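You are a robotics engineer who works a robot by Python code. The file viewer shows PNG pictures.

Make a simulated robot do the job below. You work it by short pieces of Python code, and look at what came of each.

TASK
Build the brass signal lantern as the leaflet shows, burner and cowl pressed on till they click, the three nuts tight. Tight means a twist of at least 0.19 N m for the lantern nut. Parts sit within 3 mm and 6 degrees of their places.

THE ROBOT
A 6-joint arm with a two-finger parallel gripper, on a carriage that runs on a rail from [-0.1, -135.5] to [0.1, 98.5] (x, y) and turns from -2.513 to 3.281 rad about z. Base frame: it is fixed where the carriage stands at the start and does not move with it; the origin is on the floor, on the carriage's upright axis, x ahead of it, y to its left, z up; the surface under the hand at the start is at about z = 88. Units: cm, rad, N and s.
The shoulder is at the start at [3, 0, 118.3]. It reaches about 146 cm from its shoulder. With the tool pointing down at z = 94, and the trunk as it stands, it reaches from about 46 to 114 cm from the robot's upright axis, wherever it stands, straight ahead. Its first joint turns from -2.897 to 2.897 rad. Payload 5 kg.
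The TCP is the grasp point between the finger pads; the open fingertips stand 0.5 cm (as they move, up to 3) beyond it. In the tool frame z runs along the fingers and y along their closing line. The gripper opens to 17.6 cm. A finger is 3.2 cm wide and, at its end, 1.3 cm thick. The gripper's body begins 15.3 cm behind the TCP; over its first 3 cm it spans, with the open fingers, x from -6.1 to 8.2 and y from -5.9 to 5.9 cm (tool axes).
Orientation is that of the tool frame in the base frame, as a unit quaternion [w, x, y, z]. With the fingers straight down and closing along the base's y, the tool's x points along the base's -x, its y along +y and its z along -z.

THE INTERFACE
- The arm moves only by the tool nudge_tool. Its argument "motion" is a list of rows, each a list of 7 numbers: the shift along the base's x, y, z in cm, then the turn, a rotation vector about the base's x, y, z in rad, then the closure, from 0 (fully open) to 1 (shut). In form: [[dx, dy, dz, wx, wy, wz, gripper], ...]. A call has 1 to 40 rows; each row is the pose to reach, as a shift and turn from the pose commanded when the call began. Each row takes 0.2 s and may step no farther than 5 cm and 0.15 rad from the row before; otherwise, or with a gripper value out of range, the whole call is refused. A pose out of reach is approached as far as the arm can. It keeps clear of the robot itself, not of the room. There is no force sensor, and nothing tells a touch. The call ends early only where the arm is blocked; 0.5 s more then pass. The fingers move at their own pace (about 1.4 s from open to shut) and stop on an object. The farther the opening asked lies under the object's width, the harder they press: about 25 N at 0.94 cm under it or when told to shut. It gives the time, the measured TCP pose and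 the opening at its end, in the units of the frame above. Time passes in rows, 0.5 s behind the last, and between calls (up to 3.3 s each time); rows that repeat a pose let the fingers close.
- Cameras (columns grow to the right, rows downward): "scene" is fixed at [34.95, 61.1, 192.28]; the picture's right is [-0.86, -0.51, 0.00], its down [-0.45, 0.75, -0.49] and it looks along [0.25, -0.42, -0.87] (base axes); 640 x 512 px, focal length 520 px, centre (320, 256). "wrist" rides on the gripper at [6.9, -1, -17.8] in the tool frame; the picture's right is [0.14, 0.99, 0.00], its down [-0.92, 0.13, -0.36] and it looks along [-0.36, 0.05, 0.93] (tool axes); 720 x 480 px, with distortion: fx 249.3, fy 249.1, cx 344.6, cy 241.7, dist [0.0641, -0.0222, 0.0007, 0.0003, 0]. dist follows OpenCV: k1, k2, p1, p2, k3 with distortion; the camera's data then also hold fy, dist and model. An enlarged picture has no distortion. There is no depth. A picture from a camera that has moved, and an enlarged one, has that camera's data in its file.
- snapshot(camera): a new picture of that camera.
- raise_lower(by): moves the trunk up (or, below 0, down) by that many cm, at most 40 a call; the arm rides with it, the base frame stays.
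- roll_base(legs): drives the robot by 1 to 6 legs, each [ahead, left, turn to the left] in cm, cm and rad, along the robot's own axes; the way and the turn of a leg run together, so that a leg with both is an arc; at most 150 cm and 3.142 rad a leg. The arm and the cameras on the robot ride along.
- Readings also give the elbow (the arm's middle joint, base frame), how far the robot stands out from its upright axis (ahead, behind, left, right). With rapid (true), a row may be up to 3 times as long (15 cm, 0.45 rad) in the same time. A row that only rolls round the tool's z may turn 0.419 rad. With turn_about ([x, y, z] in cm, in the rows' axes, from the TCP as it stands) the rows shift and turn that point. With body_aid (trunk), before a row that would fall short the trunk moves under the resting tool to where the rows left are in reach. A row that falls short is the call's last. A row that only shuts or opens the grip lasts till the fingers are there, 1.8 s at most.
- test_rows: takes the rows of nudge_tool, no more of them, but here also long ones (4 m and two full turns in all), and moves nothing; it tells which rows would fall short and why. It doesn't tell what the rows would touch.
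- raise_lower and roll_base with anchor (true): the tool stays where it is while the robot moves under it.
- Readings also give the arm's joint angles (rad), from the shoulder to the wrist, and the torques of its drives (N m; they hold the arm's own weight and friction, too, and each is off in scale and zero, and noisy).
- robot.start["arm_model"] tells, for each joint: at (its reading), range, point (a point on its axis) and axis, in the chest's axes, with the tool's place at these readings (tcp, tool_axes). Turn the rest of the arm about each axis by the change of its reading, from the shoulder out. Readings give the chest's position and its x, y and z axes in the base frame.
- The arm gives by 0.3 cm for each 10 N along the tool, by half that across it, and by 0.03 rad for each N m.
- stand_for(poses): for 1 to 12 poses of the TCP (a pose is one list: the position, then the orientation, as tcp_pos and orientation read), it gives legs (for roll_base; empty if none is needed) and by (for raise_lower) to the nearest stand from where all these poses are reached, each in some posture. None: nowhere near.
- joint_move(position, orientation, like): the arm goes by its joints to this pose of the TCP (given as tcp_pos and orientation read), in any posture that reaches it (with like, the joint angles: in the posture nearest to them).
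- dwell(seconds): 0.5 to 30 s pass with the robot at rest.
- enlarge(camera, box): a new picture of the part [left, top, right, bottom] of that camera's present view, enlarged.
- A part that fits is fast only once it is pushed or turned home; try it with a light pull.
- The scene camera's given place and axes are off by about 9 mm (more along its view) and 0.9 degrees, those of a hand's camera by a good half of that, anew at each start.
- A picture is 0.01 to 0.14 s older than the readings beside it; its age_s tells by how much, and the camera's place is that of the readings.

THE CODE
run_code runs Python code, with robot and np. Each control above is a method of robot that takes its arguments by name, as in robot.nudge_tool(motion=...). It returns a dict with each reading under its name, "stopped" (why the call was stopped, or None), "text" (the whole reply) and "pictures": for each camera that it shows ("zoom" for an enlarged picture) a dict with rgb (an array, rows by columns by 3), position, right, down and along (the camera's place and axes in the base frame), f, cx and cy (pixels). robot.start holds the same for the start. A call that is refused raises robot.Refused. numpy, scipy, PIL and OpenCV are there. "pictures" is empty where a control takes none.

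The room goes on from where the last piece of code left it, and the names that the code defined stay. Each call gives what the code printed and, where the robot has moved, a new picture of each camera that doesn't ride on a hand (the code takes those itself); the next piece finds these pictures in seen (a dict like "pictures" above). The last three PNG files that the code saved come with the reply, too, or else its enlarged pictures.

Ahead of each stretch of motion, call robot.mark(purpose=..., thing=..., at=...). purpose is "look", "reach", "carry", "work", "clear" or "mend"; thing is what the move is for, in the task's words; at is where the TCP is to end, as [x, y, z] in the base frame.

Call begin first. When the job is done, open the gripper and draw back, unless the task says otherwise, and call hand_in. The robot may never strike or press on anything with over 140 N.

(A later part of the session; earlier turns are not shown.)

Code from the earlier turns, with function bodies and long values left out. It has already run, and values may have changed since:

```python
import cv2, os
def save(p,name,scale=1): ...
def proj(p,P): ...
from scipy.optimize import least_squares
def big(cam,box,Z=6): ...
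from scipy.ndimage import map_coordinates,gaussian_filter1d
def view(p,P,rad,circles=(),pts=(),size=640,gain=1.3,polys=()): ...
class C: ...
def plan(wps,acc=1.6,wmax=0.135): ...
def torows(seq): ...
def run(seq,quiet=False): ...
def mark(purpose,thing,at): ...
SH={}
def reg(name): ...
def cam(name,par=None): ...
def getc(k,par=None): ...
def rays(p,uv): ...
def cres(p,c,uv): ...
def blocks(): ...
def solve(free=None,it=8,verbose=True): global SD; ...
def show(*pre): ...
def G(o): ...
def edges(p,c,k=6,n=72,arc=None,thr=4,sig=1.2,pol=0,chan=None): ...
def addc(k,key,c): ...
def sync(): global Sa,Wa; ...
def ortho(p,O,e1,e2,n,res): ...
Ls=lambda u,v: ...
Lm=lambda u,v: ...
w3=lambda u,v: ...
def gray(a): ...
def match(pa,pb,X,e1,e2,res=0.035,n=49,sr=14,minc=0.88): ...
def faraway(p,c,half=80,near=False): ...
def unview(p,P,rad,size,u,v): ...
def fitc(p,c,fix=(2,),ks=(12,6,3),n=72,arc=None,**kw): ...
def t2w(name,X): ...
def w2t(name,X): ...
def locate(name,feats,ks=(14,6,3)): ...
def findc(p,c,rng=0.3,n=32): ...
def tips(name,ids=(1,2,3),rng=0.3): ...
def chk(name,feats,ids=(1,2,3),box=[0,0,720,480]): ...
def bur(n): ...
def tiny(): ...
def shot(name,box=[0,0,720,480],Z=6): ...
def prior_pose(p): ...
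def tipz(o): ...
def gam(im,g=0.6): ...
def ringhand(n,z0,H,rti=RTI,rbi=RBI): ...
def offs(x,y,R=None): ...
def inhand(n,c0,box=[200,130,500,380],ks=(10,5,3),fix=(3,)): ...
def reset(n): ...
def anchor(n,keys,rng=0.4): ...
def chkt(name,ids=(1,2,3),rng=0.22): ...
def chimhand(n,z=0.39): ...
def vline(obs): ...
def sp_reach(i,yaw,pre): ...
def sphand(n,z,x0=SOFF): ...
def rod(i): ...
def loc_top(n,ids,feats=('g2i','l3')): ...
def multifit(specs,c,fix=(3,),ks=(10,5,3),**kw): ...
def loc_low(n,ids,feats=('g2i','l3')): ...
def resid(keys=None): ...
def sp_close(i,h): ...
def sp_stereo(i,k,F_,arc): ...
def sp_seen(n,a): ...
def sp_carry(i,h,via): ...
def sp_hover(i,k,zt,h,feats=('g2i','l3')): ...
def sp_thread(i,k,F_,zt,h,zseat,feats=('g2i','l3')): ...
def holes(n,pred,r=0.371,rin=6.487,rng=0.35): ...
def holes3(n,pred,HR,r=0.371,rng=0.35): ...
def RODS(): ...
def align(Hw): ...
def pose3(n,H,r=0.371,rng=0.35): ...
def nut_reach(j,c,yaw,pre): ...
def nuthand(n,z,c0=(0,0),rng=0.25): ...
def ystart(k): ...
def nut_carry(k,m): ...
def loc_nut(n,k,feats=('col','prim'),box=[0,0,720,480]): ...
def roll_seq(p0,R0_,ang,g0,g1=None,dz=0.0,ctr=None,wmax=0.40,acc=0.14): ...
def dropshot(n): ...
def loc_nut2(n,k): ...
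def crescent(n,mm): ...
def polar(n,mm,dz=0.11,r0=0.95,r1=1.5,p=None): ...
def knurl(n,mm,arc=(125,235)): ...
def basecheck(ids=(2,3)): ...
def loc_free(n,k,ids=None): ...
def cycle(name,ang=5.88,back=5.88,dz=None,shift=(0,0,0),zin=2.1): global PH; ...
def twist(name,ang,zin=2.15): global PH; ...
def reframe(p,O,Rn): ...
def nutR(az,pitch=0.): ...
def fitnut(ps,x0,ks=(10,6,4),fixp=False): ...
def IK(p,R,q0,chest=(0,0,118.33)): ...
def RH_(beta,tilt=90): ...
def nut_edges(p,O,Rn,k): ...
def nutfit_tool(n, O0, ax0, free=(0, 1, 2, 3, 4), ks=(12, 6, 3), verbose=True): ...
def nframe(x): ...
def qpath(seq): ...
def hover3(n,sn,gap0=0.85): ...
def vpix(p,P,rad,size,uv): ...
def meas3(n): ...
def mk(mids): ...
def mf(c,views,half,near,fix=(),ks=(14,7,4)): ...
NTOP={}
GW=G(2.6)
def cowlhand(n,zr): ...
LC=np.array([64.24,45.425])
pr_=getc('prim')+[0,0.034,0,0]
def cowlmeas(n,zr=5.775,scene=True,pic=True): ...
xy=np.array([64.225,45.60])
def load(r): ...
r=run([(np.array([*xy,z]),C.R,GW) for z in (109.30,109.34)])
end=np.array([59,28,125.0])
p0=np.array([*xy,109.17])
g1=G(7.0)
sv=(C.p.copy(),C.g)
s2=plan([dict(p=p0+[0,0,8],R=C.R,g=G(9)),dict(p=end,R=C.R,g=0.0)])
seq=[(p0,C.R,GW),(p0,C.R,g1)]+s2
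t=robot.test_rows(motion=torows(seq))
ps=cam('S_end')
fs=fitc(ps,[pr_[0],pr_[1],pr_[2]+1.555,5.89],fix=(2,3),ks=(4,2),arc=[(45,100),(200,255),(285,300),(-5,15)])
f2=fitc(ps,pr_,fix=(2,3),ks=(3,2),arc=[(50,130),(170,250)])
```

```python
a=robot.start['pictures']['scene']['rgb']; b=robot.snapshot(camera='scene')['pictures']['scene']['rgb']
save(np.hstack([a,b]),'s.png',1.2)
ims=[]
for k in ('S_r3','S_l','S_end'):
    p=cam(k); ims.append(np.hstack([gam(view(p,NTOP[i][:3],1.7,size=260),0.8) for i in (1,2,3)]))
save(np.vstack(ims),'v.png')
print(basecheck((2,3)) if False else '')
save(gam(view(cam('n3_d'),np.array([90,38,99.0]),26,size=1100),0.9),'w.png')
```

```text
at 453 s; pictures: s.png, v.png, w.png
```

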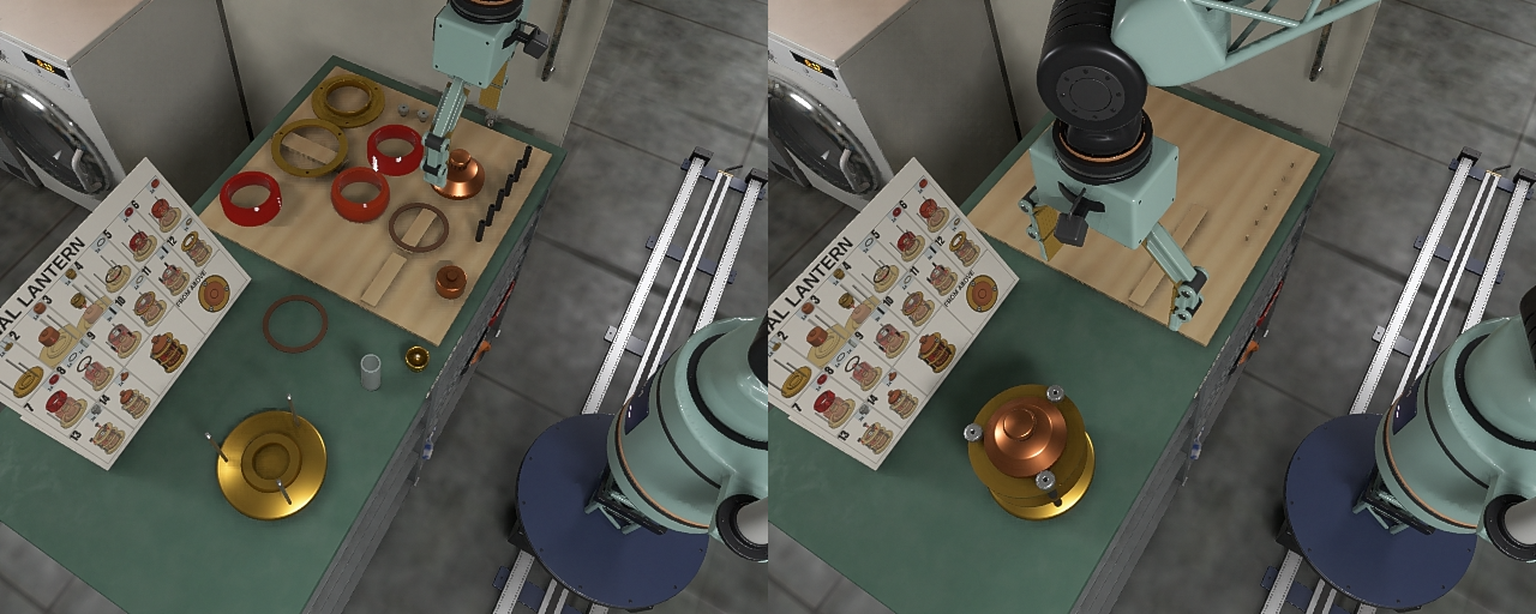

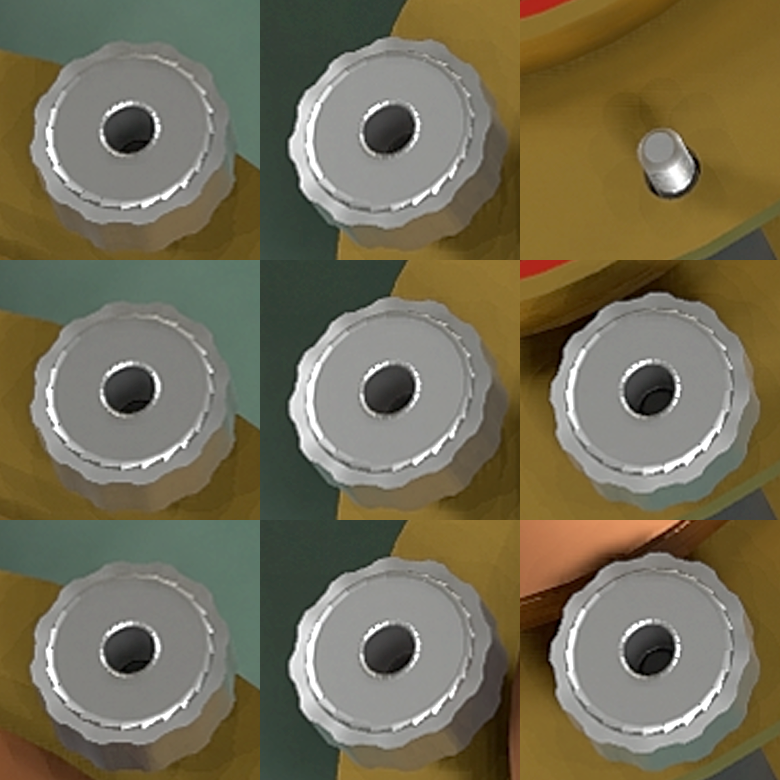

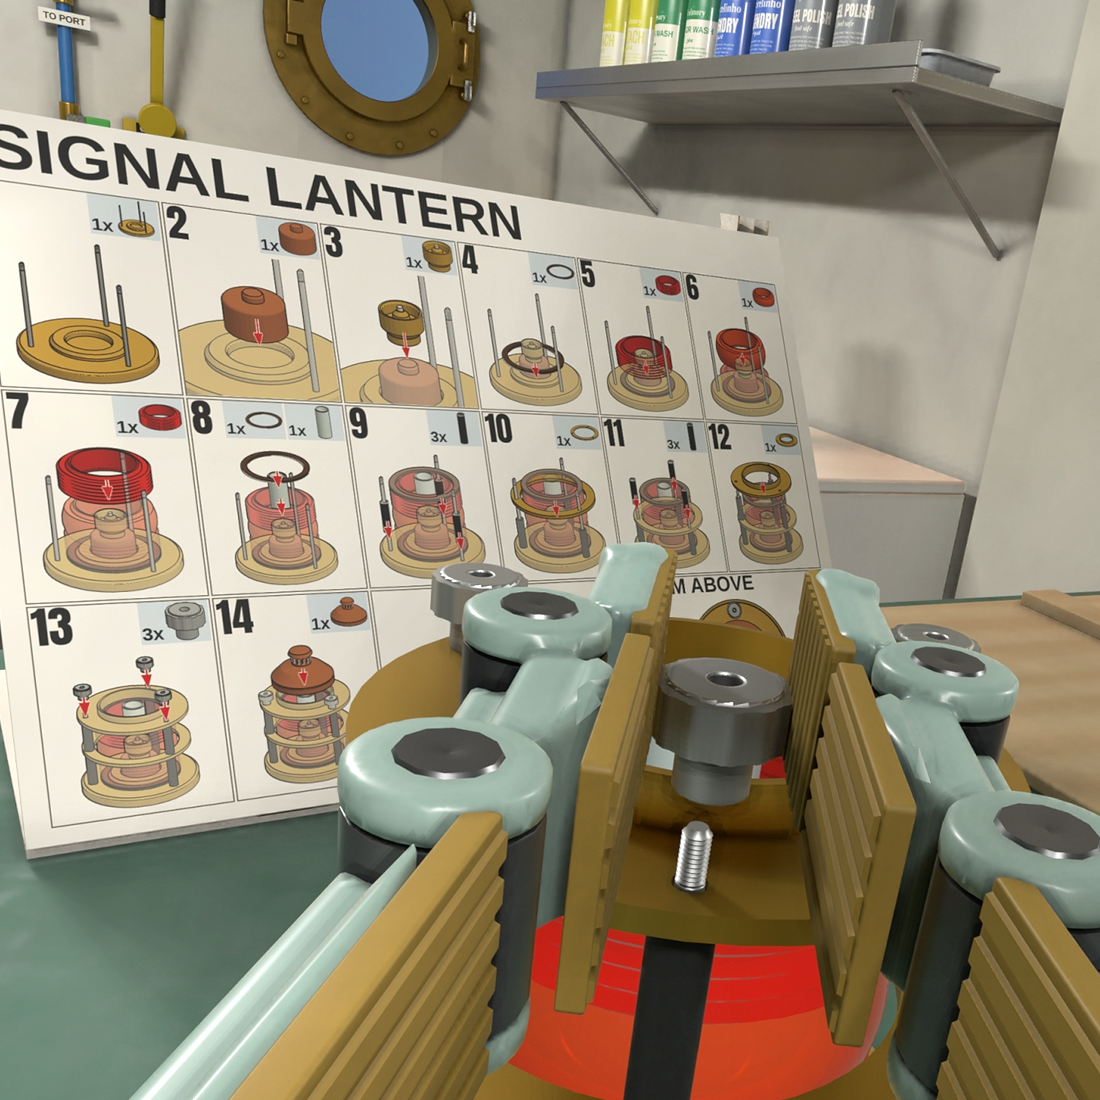

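```python
def phase_scene(k,i):
    p=cam(k); c=NTOP[i][:3]+[0,0,-0.14]
    az0=np.degrees(np.arctan2(c[1]-p['position'][1],c[0]-p['position'][0]))
    th=np.radians(az0+np.arange(-80,80.1,1.0)); rr=np.arange(1.12,1.42,0.005)
    P=np.stack([c[0]+np.outer(np.cos(th),rr),c[1]+np.outer(np.sin(th),rr),np.full((len(th),len(rr)),c[2])],-1)
    uv=proj(p,P.reshape(-1,3)).reshape(len(th),len(rr),2)-0.5
    I=cv2.remap(p['rgb'],uv[...,0].astype(np.float32),uv[...,1].astype(np.float32),cv2.INTER_CUBIC).astype(float)
    g=np.linalg.norm(gaussian_filter1d(I,4,axis=1,order=1),axis=2); re=rr[np.argmax(g[:,8:-8],1)+8]
    A=np.stack([np.ones_like(th),np.cos(th),np.sin(th),np.cos(12*th),np.sin(12*th)],1)
    x=least_squares(lambda x:A@x-re,[1.27,0,0,0,0],loss='cauchy',f_scale=0.015).x
    return round(np.degrees(np.arctan2(x[4],x[3]))/12%30,1),round(np.hypot(x[3],x[4]),3)
for k in ('S_r3','S_d','S_l','S_cw_f','S_cw_i','S_cw_o','S_end'):
    print(k,[phase_scene(k,i) for i in (1,2,3)])
tiny()
```

```text
S_r3 [(np.float64(14.0), np.float64(0.032)), (np.float64(10.1), np.float64(0.03)), (np.float64(13.1), np.float64(0.022))]
S_d [(np.float64(13.9), np.float64(0.031)), (np.float64(10.1), np.float64(0.03)), (np.float64(2.8), np.float64(0.005))]
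S_l [(np.float64(13.7), np.float64(0.031)), (np.float64(10.1), np.float64(0.031)), (np.float64(0.1), np.float64(0.03))]
S_cw_f [(np.float64(13.7), np.float64(0.031)), (np.float64(10.1), np.float64(0.031)), (np.float64(0.1), np.float64(0.03))]
S_cw_i [(np.float64(13.8), np.float64(0.031)), (np.float64(10.1), np.float64(0.031)), (np.float64(0.1), np.float64(0.03))]
S_cw_o [(np.float64(13.8), np.float64(0.031)), (np.float64(10.1), np.float64(0.031)), (np.float64(0.2), np.float64(0.03))]
S_end [(np.float64(13.8), np.float64(0.031)), (np.float64(10.1), np.float64(0.031)), (np.float64(0.1), np.float64(0.03))]
at 453 s; pictures: z.png
```

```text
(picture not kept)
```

Request:
hand_in()

```text
Handed in.
```

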